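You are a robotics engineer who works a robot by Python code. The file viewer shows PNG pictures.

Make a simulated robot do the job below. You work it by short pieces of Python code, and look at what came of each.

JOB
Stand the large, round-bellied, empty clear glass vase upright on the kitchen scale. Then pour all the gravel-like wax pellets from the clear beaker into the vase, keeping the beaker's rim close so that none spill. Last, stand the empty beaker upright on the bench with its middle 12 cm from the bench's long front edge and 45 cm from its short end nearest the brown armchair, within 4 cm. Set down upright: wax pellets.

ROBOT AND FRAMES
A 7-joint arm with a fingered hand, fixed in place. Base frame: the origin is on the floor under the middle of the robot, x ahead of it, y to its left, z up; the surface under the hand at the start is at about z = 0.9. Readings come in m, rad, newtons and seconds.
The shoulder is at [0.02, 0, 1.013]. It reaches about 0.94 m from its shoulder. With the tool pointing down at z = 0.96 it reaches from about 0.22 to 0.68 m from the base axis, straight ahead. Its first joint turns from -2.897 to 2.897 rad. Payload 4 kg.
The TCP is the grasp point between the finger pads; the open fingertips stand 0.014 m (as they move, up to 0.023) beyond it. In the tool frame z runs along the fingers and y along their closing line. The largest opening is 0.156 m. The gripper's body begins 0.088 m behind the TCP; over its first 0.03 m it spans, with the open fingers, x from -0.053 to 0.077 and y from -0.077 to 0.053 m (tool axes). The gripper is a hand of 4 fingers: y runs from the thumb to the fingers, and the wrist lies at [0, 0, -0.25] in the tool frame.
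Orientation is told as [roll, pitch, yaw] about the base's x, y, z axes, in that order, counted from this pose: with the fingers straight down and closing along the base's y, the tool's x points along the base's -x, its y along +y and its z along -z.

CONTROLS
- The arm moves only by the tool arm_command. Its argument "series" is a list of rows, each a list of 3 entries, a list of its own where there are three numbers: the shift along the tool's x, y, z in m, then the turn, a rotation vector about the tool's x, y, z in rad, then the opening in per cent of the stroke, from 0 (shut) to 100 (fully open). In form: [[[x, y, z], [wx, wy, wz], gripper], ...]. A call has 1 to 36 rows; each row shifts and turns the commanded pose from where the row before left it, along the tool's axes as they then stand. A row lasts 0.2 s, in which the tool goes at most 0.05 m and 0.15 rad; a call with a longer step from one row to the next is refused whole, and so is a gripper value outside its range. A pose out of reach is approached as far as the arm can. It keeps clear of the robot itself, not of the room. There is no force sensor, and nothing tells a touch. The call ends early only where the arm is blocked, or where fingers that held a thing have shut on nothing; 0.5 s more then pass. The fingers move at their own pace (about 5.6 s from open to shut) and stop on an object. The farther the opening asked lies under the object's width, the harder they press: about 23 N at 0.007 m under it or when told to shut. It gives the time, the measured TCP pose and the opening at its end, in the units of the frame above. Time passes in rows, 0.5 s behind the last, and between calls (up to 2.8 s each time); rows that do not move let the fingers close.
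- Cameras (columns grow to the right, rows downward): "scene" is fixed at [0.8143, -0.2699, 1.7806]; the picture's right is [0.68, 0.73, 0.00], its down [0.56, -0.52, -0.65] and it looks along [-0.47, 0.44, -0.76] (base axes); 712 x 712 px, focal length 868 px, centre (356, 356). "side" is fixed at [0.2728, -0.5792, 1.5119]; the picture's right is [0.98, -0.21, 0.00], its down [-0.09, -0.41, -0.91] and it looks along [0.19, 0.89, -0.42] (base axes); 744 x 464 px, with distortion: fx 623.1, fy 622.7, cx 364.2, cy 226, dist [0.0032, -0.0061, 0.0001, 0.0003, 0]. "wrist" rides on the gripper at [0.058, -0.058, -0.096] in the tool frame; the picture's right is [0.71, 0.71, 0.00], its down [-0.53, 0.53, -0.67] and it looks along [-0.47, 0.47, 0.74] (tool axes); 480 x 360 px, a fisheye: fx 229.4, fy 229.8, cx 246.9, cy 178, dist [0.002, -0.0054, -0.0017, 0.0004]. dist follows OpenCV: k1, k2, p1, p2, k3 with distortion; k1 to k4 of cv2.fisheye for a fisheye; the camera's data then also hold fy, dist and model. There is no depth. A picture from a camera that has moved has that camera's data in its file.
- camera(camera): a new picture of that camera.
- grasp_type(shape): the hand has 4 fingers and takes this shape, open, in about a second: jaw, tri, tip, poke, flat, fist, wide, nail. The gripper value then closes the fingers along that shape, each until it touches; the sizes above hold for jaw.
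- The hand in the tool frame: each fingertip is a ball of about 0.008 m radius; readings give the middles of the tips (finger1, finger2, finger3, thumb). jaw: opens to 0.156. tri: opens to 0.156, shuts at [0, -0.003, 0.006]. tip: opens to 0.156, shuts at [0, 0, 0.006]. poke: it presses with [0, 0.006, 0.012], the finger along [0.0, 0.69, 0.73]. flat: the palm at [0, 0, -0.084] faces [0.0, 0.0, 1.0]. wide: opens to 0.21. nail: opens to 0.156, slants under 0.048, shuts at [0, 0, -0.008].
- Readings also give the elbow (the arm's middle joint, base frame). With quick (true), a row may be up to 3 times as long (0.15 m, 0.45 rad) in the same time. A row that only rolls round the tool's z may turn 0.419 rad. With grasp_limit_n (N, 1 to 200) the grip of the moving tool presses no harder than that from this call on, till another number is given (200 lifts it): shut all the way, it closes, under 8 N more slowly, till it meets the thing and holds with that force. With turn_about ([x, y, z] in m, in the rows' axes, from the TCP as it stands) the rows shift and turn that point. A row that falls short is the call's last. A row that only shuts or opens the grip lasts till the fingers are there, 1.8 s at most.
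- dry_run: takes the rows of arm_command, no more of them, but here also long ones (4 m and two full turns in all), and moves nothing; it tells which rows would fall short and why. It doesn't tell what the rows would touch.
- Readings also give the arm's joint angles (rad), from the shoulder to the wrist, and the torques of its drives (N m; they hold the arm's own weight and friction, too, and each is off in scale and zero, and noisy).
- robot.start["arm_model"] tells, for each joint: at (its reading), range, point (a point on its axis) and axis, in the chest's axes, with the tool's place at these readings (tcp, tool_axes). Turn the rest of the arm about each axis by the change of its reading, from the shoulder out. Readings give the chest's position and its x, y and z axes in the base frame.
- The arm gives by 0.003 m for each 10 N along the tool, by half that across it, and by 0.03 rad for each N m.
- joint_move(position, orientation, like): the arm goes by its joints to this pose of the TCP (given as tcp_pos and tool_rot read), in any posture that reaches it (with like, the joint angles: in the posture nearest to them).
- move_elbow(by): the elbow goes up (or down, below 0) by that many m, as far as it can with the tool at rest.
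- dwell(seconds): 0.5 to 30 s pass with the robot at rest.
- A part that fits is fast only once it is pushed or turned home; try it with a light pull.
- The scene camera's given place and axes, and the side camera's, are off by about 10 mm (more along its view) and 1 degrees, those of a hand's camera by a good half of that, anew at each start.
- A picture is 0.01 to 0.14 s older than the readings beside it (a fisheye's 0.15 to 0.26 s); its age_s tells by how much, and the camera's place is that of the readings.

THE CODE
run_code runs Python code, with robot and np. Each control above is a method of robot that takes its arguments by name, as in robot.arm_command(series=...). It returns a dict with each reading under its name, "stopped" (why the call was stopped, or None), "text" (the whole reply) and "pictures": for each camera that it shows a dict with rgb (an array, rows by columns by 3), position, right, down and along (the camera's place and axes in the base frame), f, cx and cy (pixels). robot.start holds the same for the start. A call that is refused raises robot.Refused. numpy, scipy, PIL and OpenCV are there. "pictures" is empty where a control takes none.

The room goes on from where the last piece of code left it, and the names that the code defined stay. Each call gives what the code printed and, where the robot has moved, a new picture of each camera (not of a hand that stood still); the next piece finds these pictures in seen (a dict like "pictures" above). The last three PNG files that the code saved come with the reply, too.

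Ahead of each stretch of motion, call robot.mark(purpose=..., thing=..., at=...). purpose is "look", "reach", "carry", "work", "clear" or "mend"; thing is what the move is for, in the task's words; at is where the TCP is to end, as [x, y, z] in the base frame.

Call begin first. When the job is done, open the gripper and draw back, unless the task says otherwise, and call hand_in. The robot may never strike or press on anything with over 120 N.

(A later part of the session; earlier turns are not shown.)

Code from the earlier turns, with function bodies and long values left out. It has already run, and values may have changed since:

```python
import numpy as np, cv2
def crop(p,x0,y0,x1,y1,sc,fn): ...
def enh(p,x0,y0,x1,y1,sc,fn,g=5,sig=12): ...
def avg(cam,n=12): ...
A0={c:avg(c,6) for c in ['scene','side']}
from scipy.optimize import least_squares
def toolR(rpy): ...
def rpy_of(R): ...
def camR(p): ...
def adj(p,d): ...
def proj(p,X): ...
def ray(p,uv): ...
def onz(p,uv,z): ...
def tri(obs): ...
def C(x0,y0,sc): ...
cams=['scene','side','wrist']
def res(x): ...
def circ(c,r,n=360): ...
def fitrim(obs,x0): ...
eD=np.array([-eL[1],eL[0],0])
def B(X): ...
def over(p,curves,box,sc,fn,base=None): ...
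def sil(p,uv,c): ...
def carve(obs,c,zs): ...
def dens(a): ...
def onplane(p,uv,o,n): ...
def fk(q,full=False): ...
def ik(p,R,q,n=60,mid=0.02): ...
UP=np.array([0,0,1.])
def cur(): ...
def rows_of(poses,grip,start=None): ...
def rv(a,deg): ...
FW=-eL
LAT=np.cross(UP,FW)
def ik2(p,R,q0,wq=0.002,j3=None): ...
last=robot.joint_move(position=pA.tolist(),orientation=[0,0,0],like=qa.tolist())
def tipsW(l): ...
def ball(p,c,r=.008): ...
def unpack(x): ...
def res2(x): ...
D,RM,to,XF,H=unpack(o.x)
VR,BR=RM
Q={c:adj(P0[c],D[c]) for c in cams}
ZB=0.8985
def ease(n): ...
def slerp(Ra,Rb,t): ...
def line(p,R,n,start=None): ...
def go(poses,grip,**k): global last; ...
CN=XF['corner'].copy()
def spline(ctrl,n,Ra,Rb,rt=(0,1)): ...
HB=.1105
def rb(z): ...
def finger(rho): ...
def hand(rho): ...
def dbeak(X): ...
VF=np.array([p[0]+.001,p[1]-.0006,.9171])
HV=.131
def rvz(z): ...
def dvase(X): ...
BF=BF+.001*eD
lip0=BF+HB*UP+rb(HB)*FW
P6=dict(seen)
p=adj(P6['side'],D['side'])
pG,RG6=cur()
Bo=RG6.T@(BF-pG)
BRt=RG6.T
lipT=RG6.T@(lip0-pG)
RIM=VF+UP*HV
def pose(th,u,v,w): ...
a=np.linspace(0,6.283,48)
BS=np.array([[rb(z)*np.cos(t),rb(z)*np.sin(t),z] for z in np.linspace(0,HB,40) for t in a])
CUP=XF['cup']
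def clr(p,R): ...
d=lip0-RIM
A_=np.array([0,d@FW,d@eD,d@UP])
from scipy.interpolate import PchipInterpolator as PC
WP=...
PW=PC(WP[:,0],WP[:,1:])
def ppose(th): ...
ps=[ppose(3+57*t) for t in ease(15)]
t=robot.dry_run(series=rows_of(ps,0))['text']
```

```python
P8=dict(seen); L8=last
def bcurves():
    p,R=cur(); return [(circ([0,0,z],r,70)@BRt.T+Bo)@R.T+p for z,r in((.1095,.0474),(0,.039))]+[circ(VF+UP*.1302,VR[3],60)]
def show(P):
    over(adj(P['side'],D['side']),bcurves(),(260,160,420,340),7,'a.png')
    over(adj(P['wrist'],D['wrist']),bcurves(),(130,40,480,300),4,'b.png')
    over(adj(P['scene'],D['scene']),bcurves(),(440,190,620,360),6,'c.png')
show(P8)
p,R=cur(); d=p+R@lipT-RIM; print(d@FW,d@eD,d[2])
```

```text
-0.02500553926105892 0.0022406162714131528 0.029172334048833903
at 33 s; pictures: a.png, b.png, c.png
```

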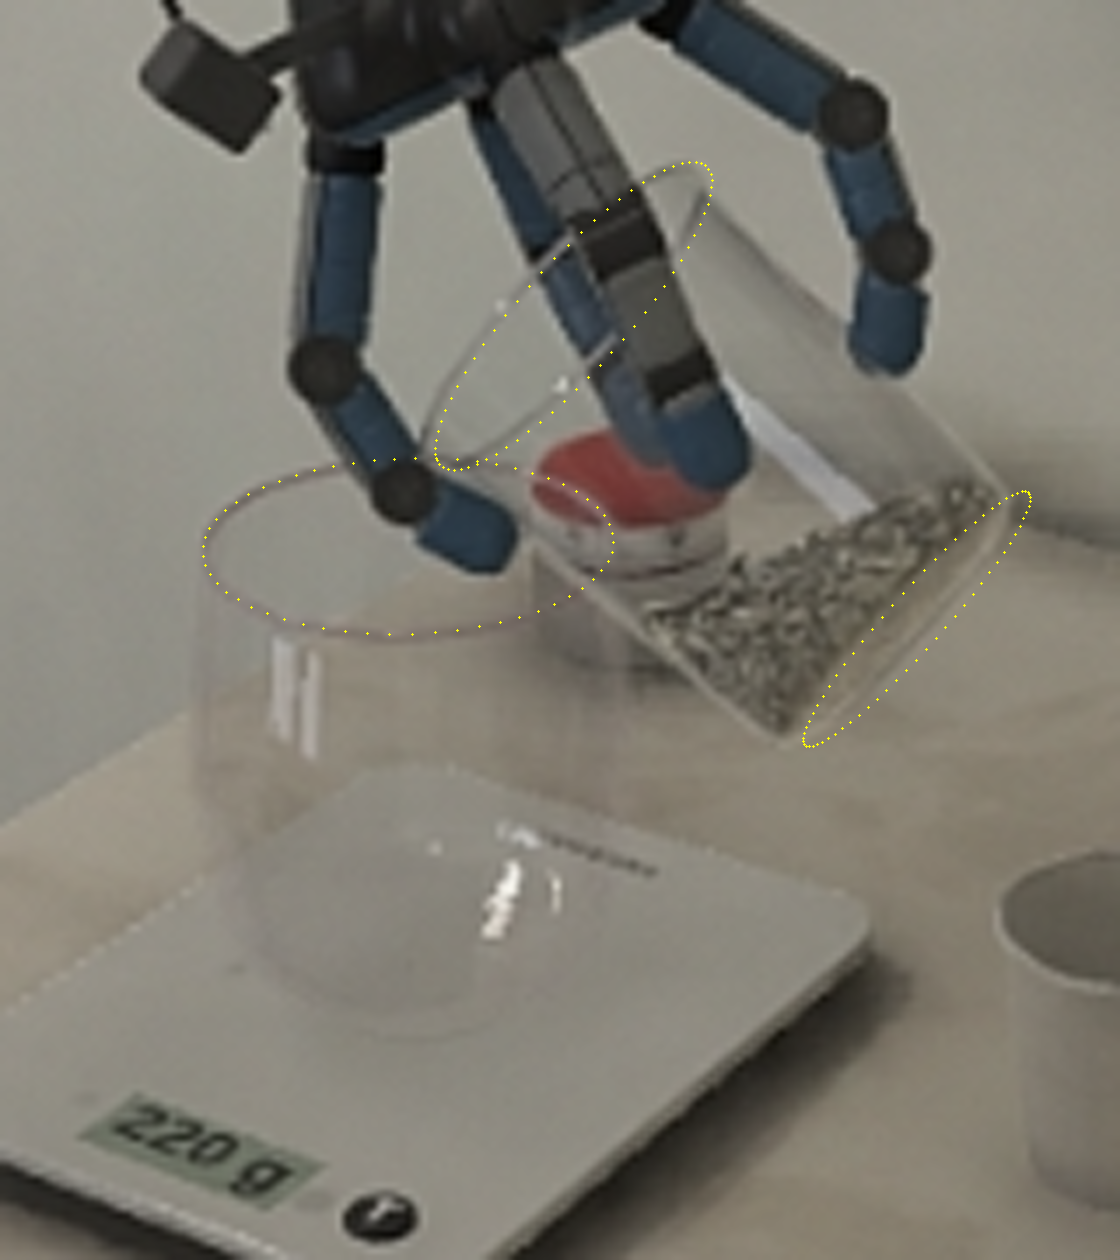

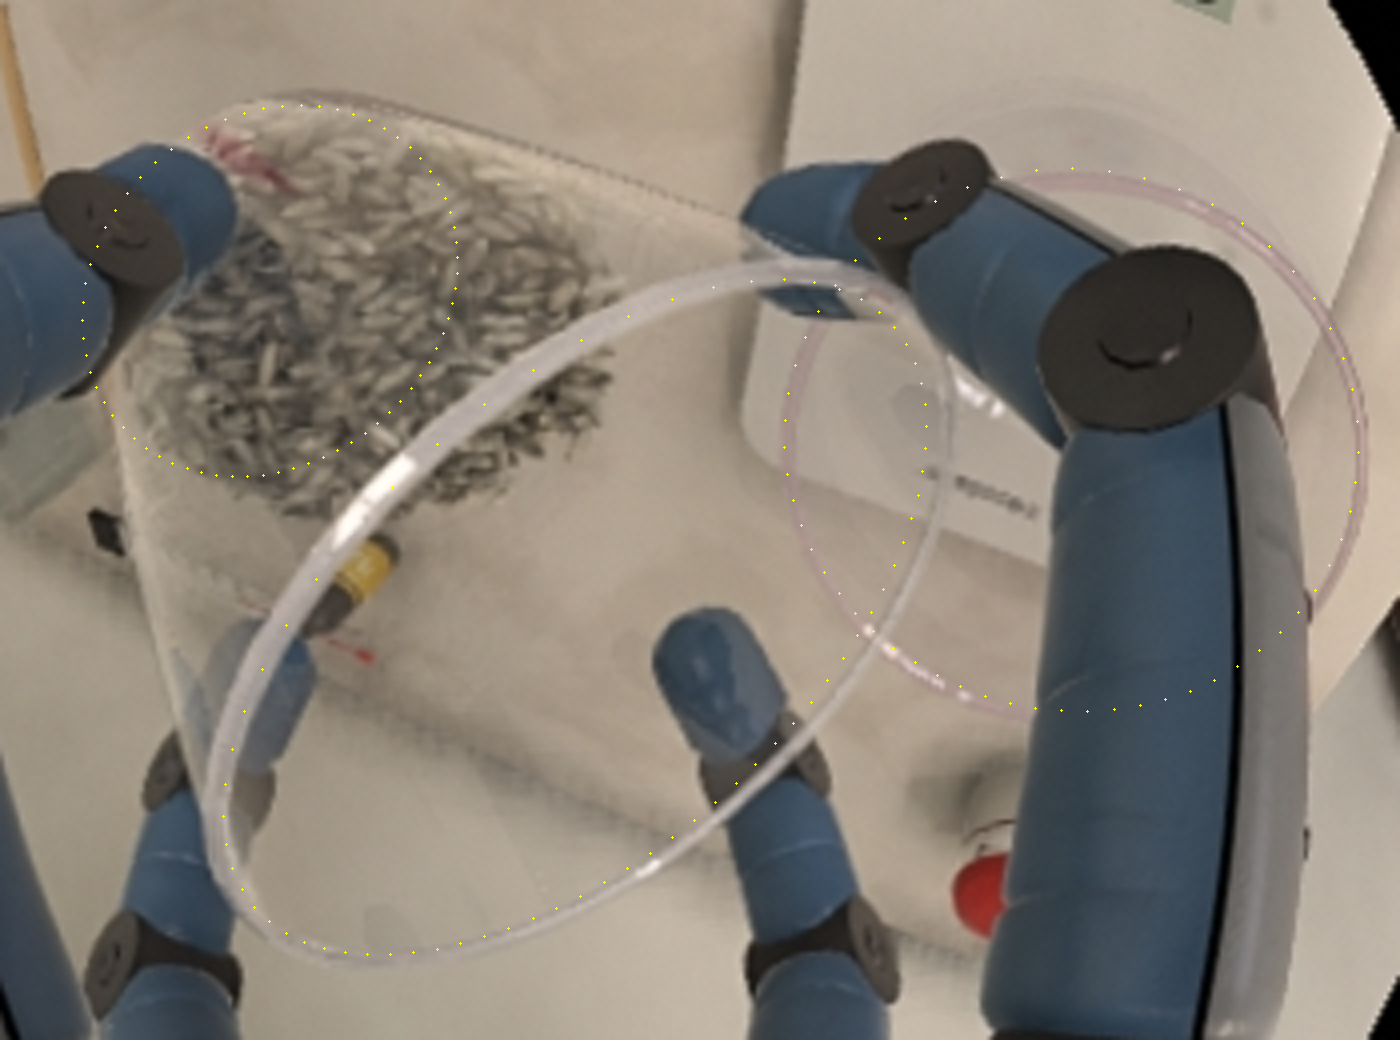

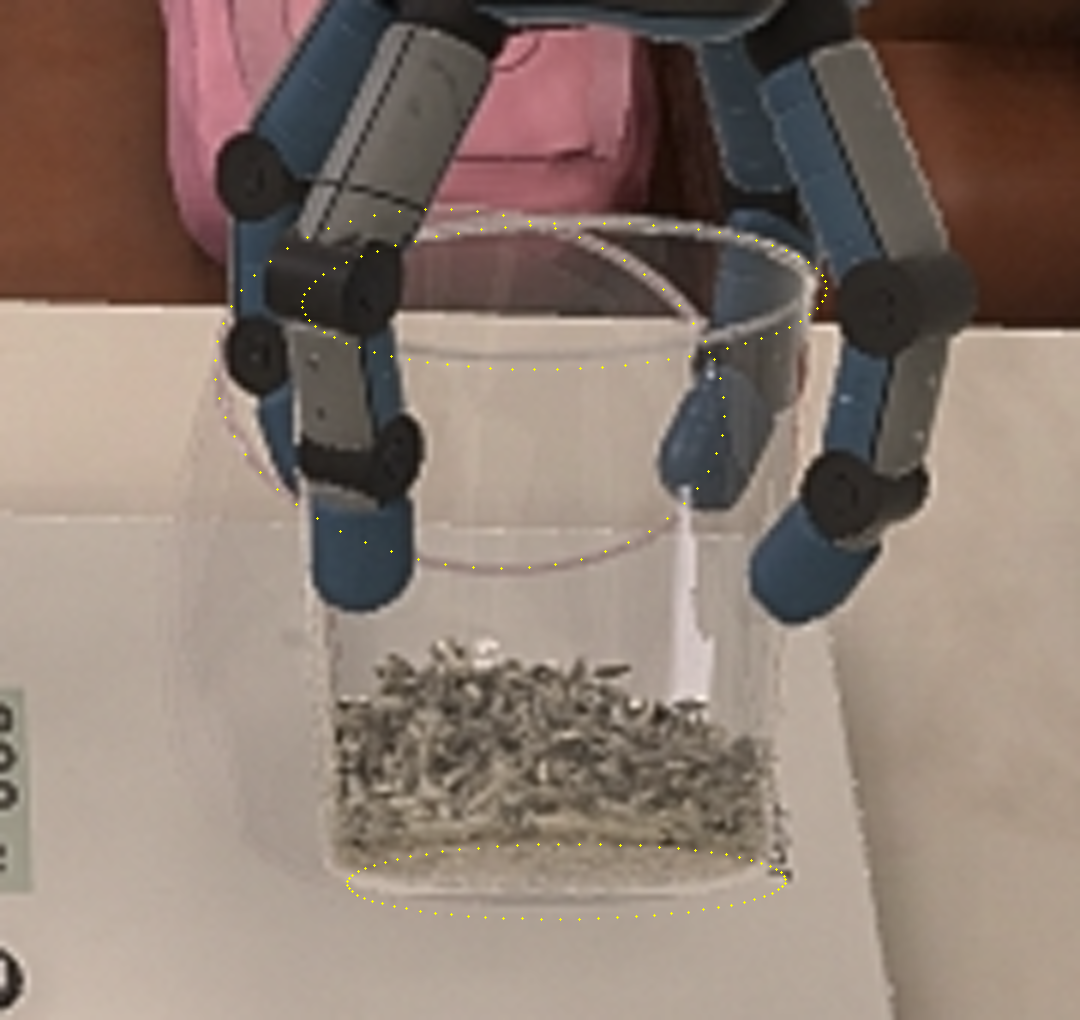

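```python
WP[3:,2]=.002; WP[4:,1]-=.002; WP[4:6,3]+=.001
PW=PC(WP[:,0],WP[:,1:])
st=np.array([1.5,3,4,4,4,4,3.5,3,2.5,2,2,1.5,1.5,1.5,1,1,1,1,1,1]); ths=60+np.cumsum(st); print(ths[-1])
ps=[ppose(t) for t in ths]
t=robot.dry_run(series=rows_of(ps,0))['text']; print(t)
robot.mark(purpose='work',thing='pour wax pellets into the vase',at=ppose(130)[0].tolist())
if t.startswith('every'): go(ps,0)
def snap(): return {c:robot.camera(camera=c)['pictures'][c] for c in cams}
P9=snap(); show(P9)
p,R=cur(); d=p+R@lipT-RIM; print(d@FW,d@eD,d[2],clr(p,R))
```

```text
104.0
every row is in reach
fingertips at the last pose, as now bent (base frame): [[0.411, 0.335, 1.079], [0.461, 0.384, 1.08], [0.477, 0.372, 1.15], [0.423, 0.318, 1.151]]
None
time: 37.4
tcp_pos: [0.4395, 0.3579, 1.1157]
tool_rot: [-1.188, -0.747, 0.515]
gripper_width: 0.089
shape: jaw
fingertips: [[0.0511, -0.0005, 0.0056], [-0.0003, 0.0492, 0.006], [-0.053, -0.0002, 0.0059], [-0.0002, -0.0537, 0.0063]]
joint angles: [-1.052, 0.642, 0.122, 1.22, 1.885, -1.847, 2.752]
joint torques: [0.06, -18.01, -0.19, -7.1, -1.41, -0.58, -0.09]
elbow: [0.1265, 0.1969, 1.2518]
joints allow a turn about the tool's z of: [0.175, -5.76]
-0.01542107053125 0.0014522134723044759 0.013584728578215799 [0.0242 0.0197 0.0453 0.136  0.1509]
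at 39 s; pictures: scene, wrist, side, a.png, b.png, c.png
```

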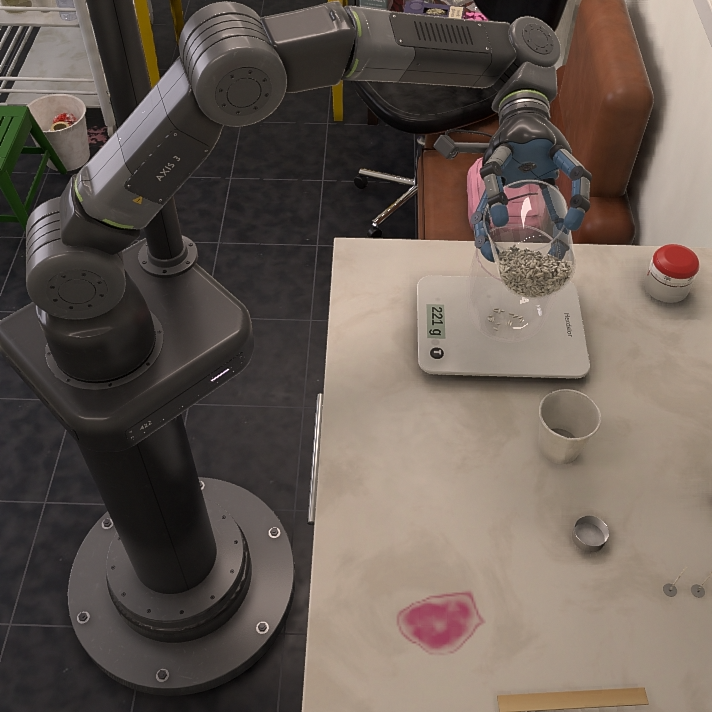

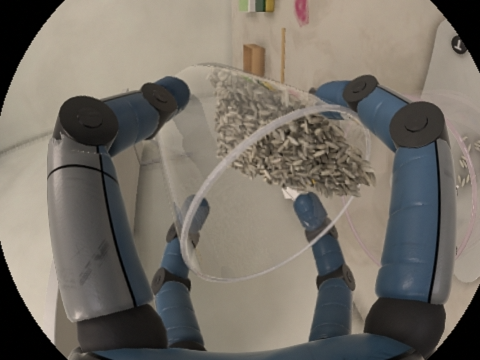

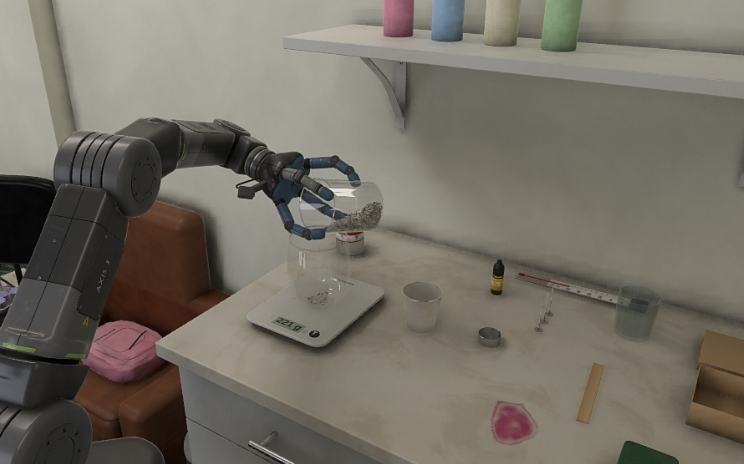

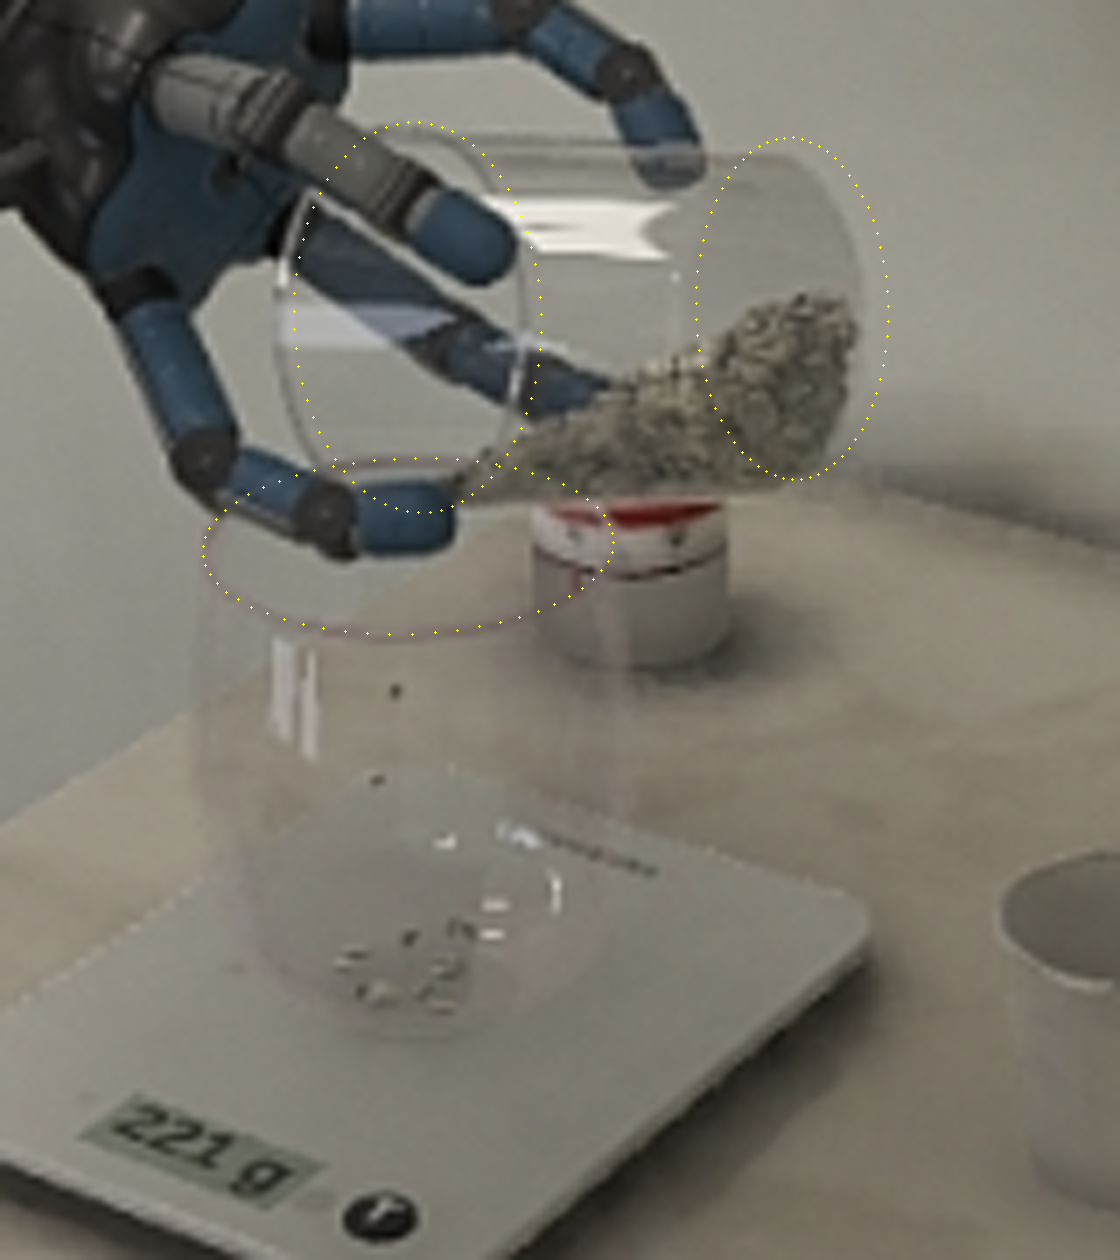

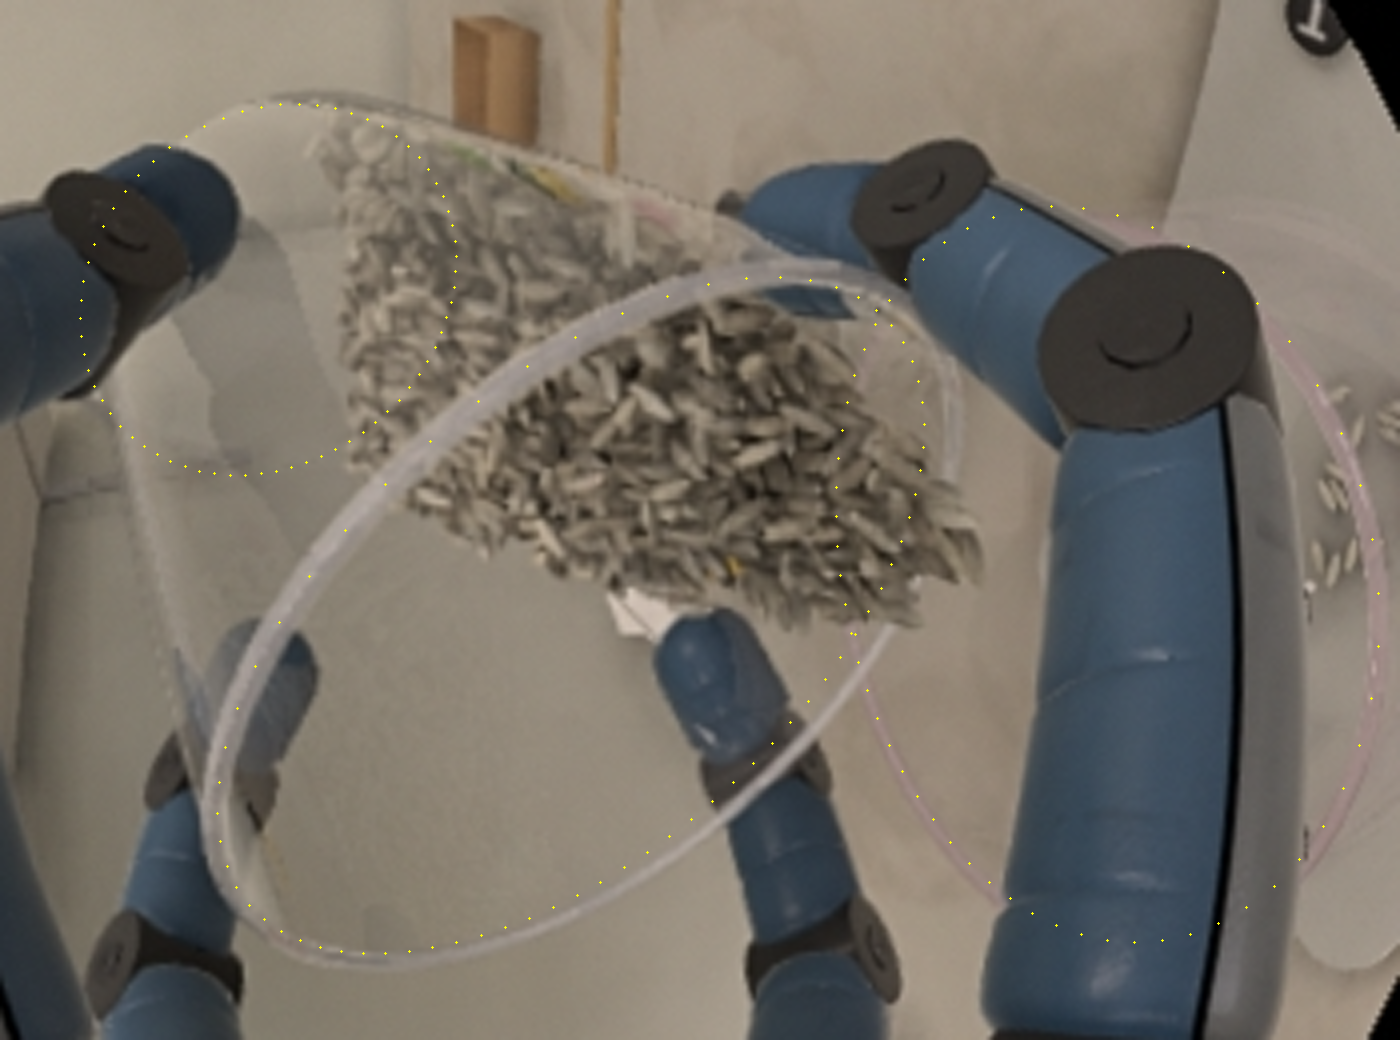

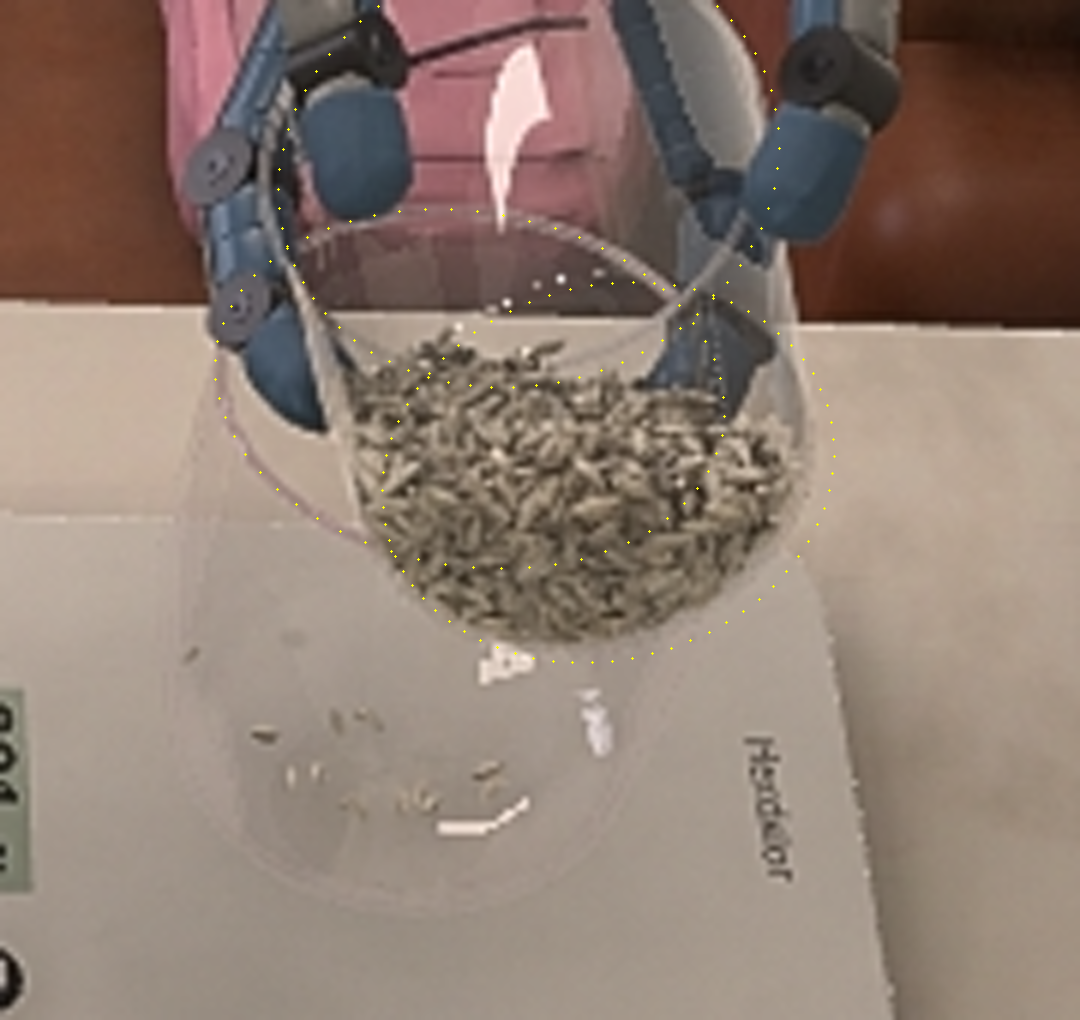

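```python
WP[5:,1]=-.018; WP[5:,2]=.003
PW=PC(WP[:,0],WP[:,1:])
ths=np.linspace(104,130,33)[1:]
ps=[ppose(t) for t in ths]
t=robot.dry_run(series=rows_of(ps,0))['text']; print(t, clr(*ps[-1]))
if t.startswith('every'): go(ps,0)
P10=snap(); show(P10)
p,R=cur(); d=p+R@lipT-RIM; print(d@FW,d@eD,d[2],clr(p,R))
```

```text
every row is in reach
fingertips at the last pose, as now bent (base frame): [[0.407, 0.34, 1.09], [0.457, 0.39, 1.091], [0.45, 0.401, 1.162], [0.396, 0.348, 1.163]] [0.0308 0.0099 0.0176 0.1652 0.163 ]
None
time: 46.3
tcp_pos: [0.4234, 0.3745, 1.1244]
tool_rot: [-1.823, -0.773, 0.962]
gripper_width: 0.089
shape: jaw
fingertips: [[0.0511, -0.0005, 0.0056], [-0.0003, 0.0492, 0.006], [-0.053, -0.0002, 0.0059], [-0.0002, -0.0537, 0.0063]]
joint angles: [-1.44, 0.824, -0.428, 1.279, 1.841, -1.827, 2.794]
joint torques: [-0.01, -18.33, -3.7, -6.63, -1.29, -0.55, 0.0]
elbow: [0.0708, 0.2588, 1.2121]
joints allow a turn about the tool's z of: [0.175, -5.76]
-0.01834533805947188 0.001995037137022009 0.01835258879865509 [0.0314 0.0099 0.0173 0.1652 0.163 ]
at 46 s; pictures: scene, wrist, side, a.png, b.png, c.png
```

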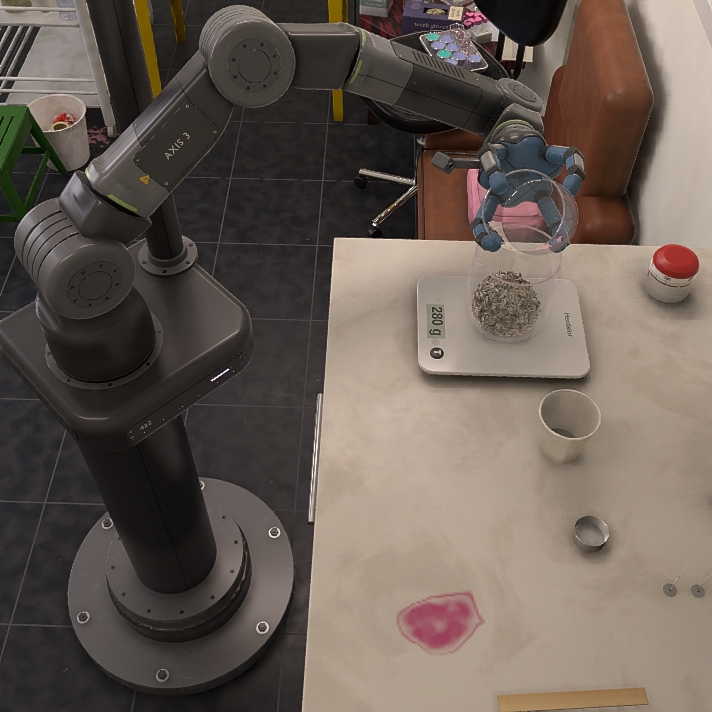

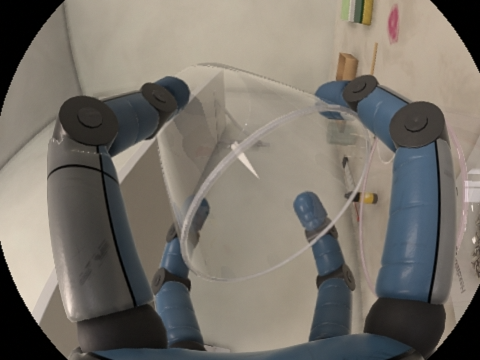

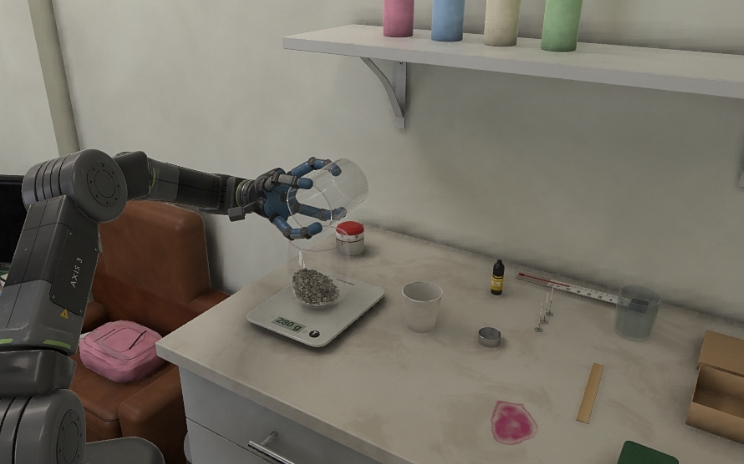

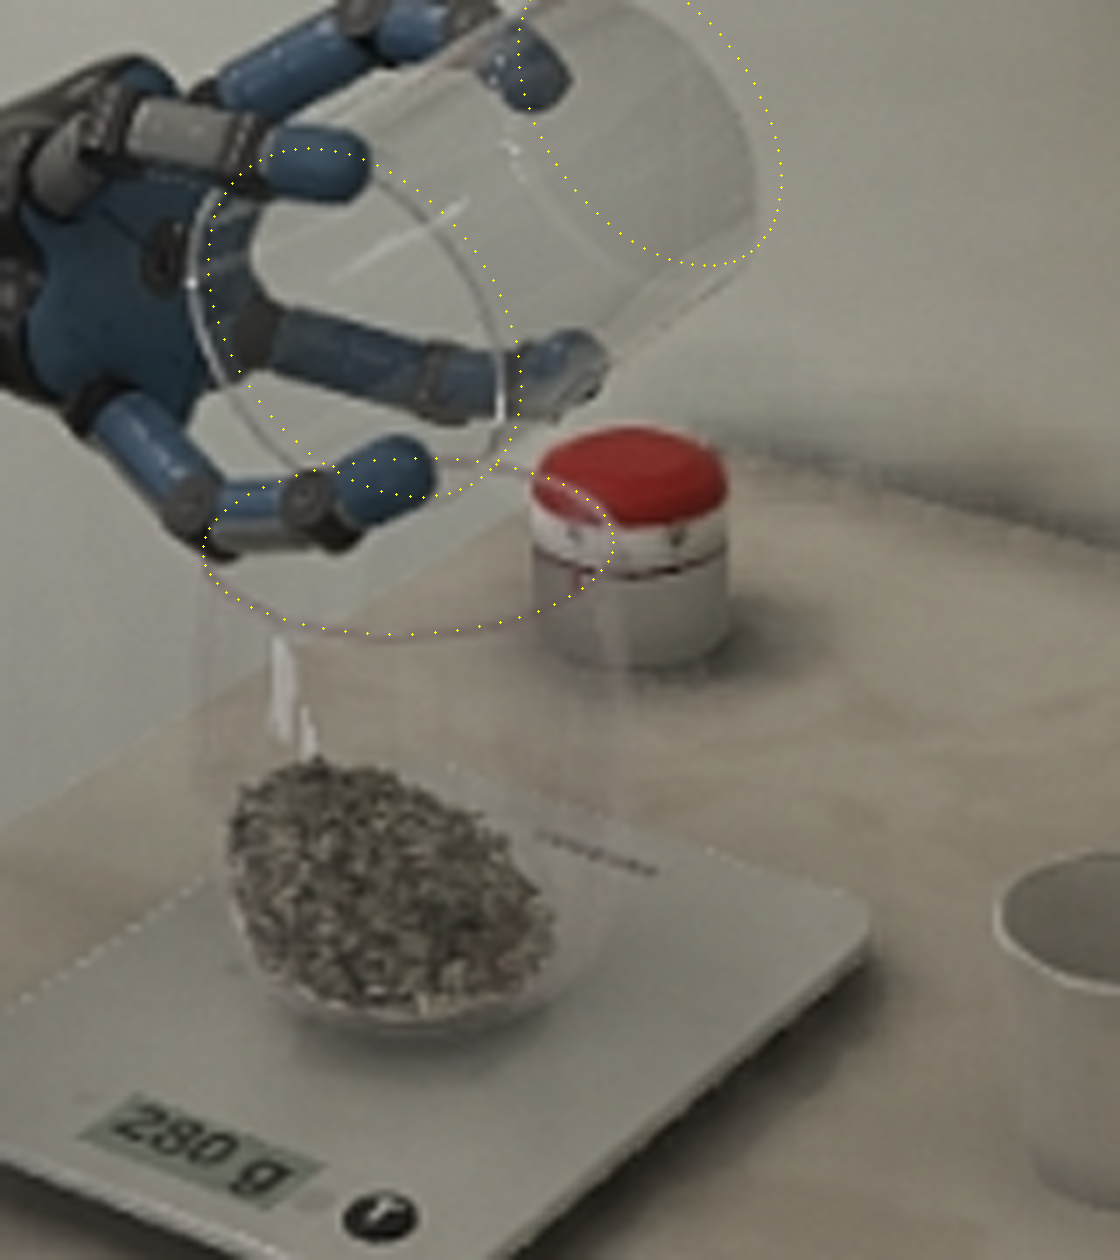

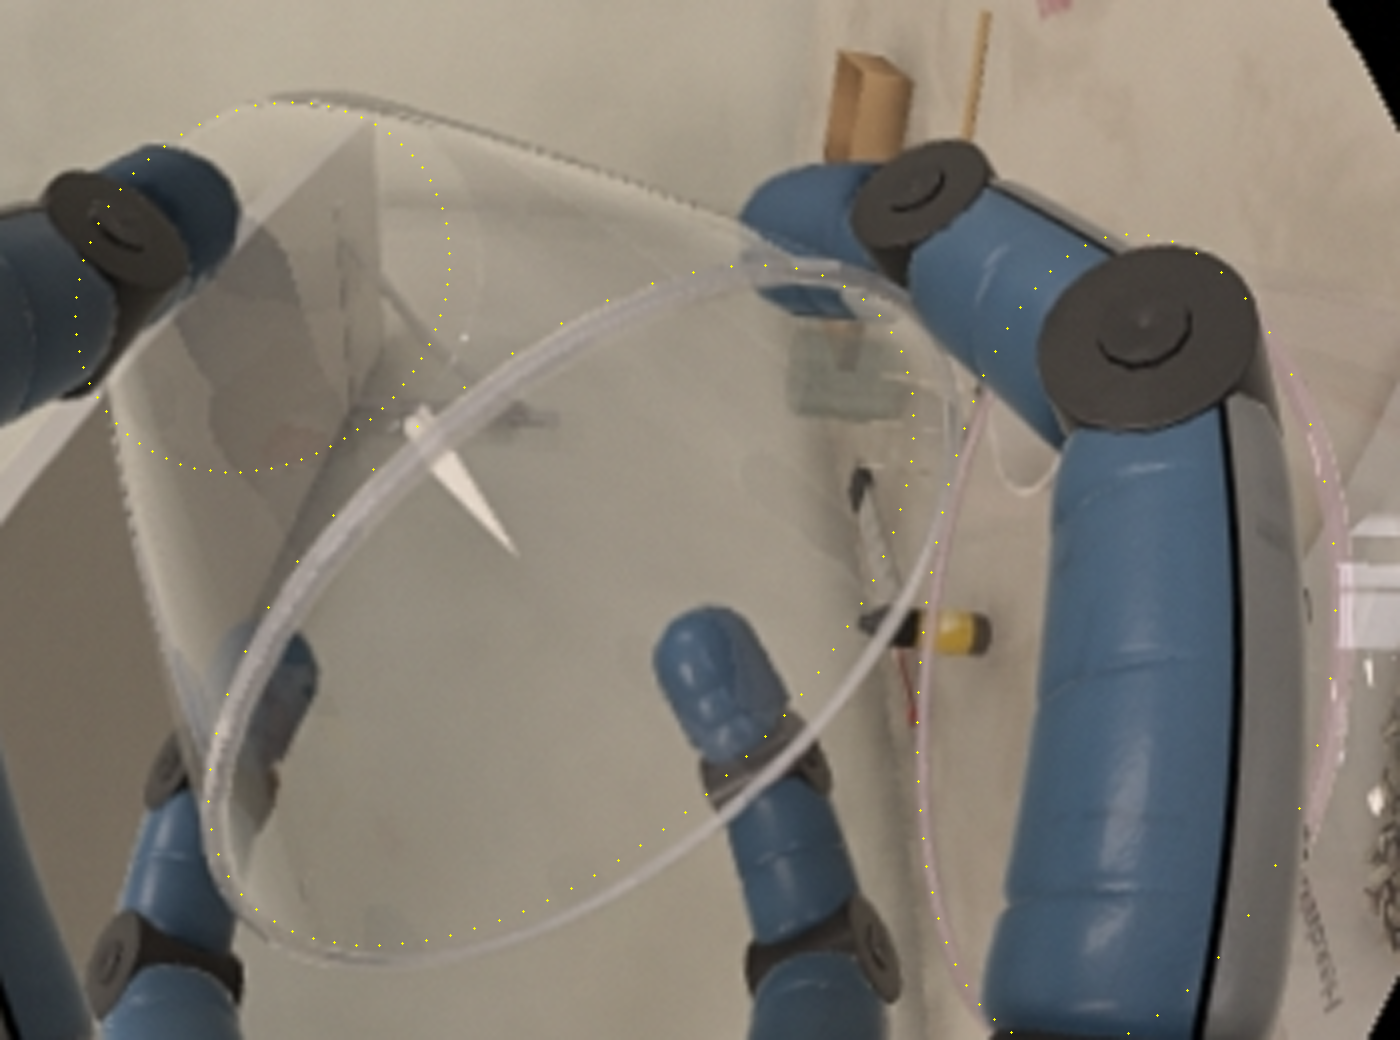

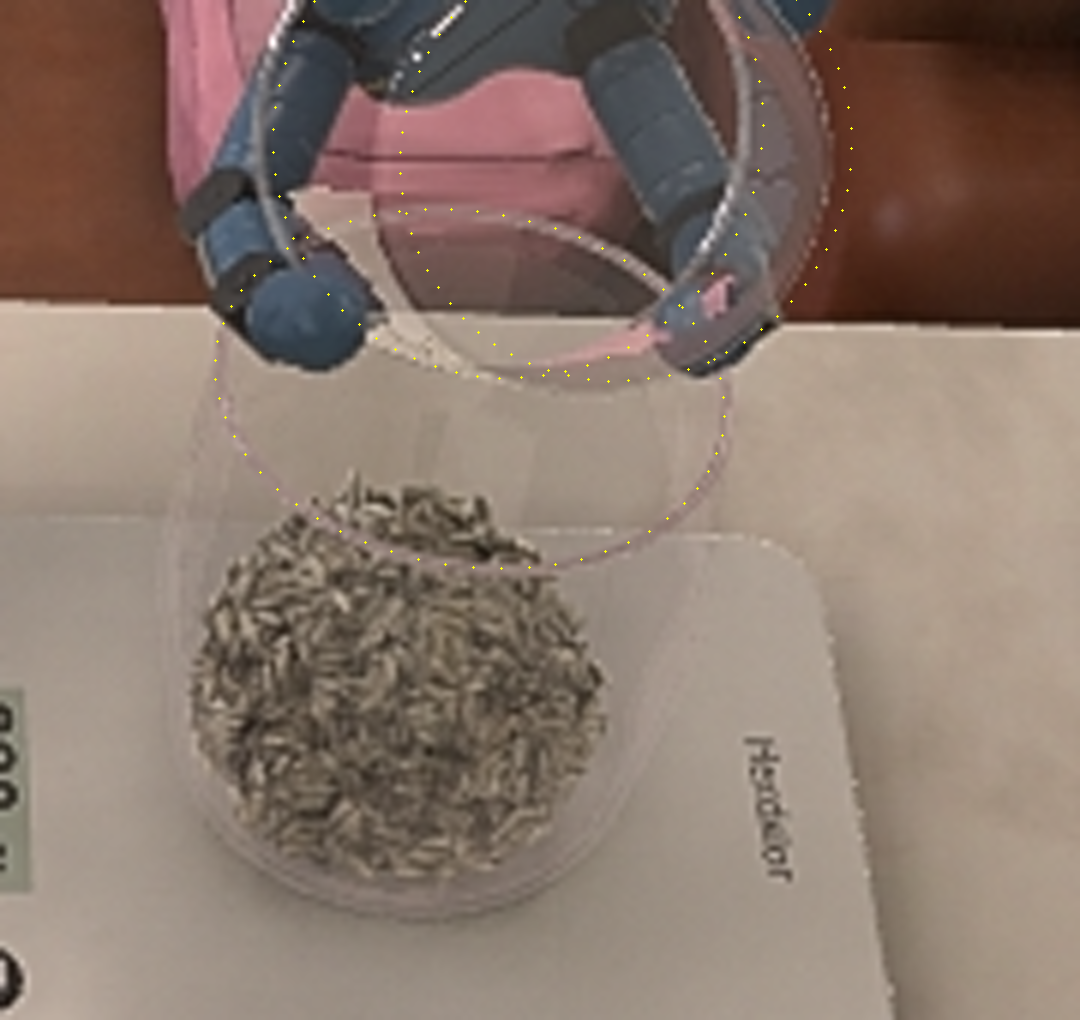

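```python
L10=last
w10=C(130,40,4); w66=C(120,40,5); d10=C(260,160,7); s10=C(440,190,6)
r10=[w10(*a) for a in[(210,790),(255,635),(320,550),(430,440),(560,345),(680,285),(800,262),(900,295),(957,410),(935,540),(880,650),(800,750),(650,870),(520,935),(380,965),(270,935)]]
r6=[w66(*a) for a in[(335,1000),(365,850),(470,685),(660,515),(830,385),(955,342),(1060,335),(1170,365),(1238,500),(1220,680),(1130,830),(1000,980),(905,1055),(750,1150),(520,1205),(380,1145)]]
pc=adj(P6['wrist'],D['wrist'])
for uv in (r6,r10):
    def r(x):
        n=UP+x[3]*FW+x[4]*eD; n=n/np.linalg.norm(n); c=BF+.1095*UP+x[0]*FW+x[1]*eD+x[2]*UP
        return np.linalg.norm(onplane(pc,uv,c,n)-c,axis=1)-.0474
    o=least_squares(r,np.zeros(5)); print(o.x[:3],np.degrees(o.x[3:]),o.fun.std())
im=A0['scene']['f32'].mean(2); pts=[]
for v in list(range(245,385,6))+list(range(530,710,6)):
    u0=int(334-(v-238)*0.067); g=np.diff(im[v,u0-6:u0+7]); i=g.argmax(); w=np.clip(g[max(i-1,0):i+2],0,None); pts.append([u0-6+1+(w*np.arange(max(i-1,0),max(i-1,0)+len(w))).sum()/w.sum(),v+.5])
E=onz(Q['scene'],pts,ZB); v_=np.linalg.svd(E-E.mean(0))[2]; eL2=v_[0]*np.sign(v_[0][0]); eD2=np.array([-eL2[1],eL2[0],0])
print(eL2,((E-CN)@eD2).mean())
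TG=CN+.45*eL2+.12*eD2; TG[2]=ZB; print(TG)
```

```text
[-0.0024 -0.0008  0.0024] [-1.2944  0.3448] 0.0006406925553835157
[-0.0036 -0.0012  0.0026] [-2.2498  0.2797] 0.0003281954710806853
[ 0.7068 -0.7074  0.    ] -0.0006124945206878625
[0.5277 0.1109 0.8985]
at 46 s; pictures: none, as the robot has not moved
```

```python
Rf=rv(LAT,1.7)@RG6; pf=TG+(pG-BF)+.003*FW; pf[2]=.9735
d=pf+Rf@lipT-RIM; E_=np.array([1.7,d@FW,d@eD,d[2]]); print(pf,E_)
p,R=cur(); d=p+R@lipT-RIM
RW=PC([0,.2,.42,.65,.86,1],np.array([[130,d@FW,d@eD,d[2]],[100,-.026,0,.035],[62,-.066,-.016,.045],[25,-.155,-.072,.036],[3.5,E_[1]+.005,E_[2]+.003,0],E_+[0,0,0,.003]]))
tt=np.linspace(0,1,29)[1:]; vel=np.clip(np.minimum(tt/.16,(1.03-tt)/.2),0,1); tt=np.cumsum(vel)/vel.sum()
ps=[pose(*RW(t)) for t in tt]+[(pf+UP*.0015,Rf),(pf,Rf)]
rows=rows_of(ps,0); print(max(np.linalg.norm(r[0]) for r in rows),max(np.linalg.norm(r[1]) for r in rows))
cl=np.array([clr(*x) for x in ps]); print(cl.min(1).round(3))
t=robot.dry_run(series=rows)['text']; print(t)
if t.startswith('every') and cl.min()>.008 and max(np.linalg.norm(r[1]) for r in rows)<.149:
    robot.mark(purpose='carry',thing='empty beaker',at=pf.tolist())
    go(ps,0)
```

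```text
[0.5239 0.1122 0.9735] [ 1.7    -0.2222 -0.1121 -0.0422]
0.024237207485215708 0.13022138640075803
[0.012 0.016 0.021 0.028 0.036 0.039 0.04  0.04  0.041 0.042 0.045 0.049 0.056 0.068 0.068 0.072 0.078 0.085 0.094 0.103 0.111 0.115 0.114 0.112 0.109 0.108
 0.106 0.106 0.105 0.105]
every row is in reach
fingertips at the last pose, as now bent (base frame): [[0.475, 0.111, 0.986], [0.526, 0.16, 0.985], [0.572, 0.117, 0.951], [0.519, 0.063, 0.951]]
None
time: 52.6
tcp_pos: [0.5233, 0.1114, 0.9734]
tool_rot: [0.35, 0.339, 0.062]
gripper_width: 0.089
shape: jaw
fingertips: [[0.0511, -0.0005, 0.0056], [-0.0003, 0.0492, 0.006], [-0.053, -0.0002, 0.0059], [-0.0002, -0.0537, 0.0063]]
joint angles: [0.588, 1.058, 1.367, 1.173, 2.592, -1.714, 2.15]
joint torques: [0.15, -17.17, 8.01, -3.51, 0.47, -0.1, 0.04]
elbow: [0.2798, -0.1305, 1.1682]
joints allow a turn about the tool's z of: [0.873, -5.411]
at 53 s; pictures: scene, wrist, side
```

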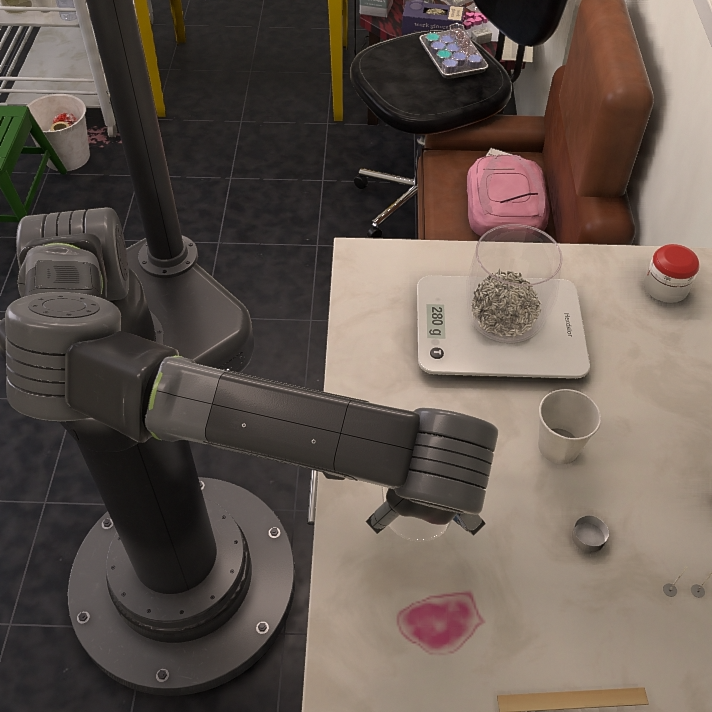

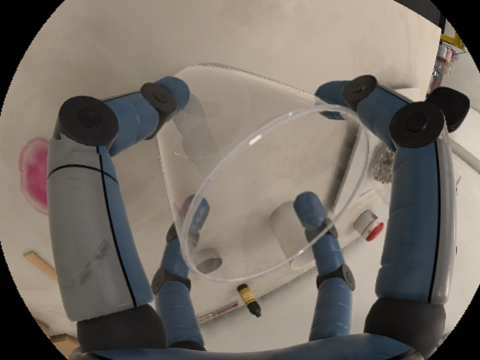

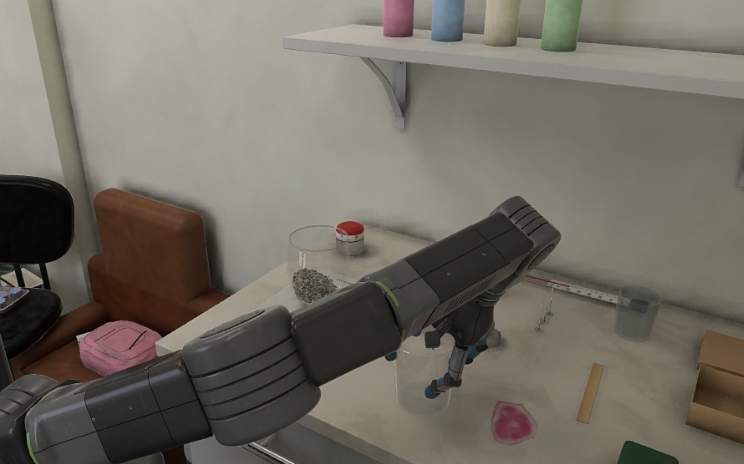

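```python
P11=dict(seen); L11=last
def enhi(im,g=4,sig=10):
    im=im.astype(np.float32); return np.clip(128+(im-cv2.GaussianBlur(im,(0,0),sig))*g,0,255).astype(np.uint8)
cv=[circ(TG,.038,50),circ(TG+.1095*UP,.0474,60)]
over(adj(P11['side'],D['side']),cv,(370,320,490,430),9,'a.png',enhi(P11['side']['rgb']))
over(adj(P11['scene'],D['scene']),cv,(360,470,490,560),9,'b.png',enhi(P11['scene']['rgb']))
over(adj(P11['wrist'],D['wrist']),cv,(130,40,480,300),4,'c.png')
```

```text
at 53 s; pictures: a.png, b.png, c.png
```

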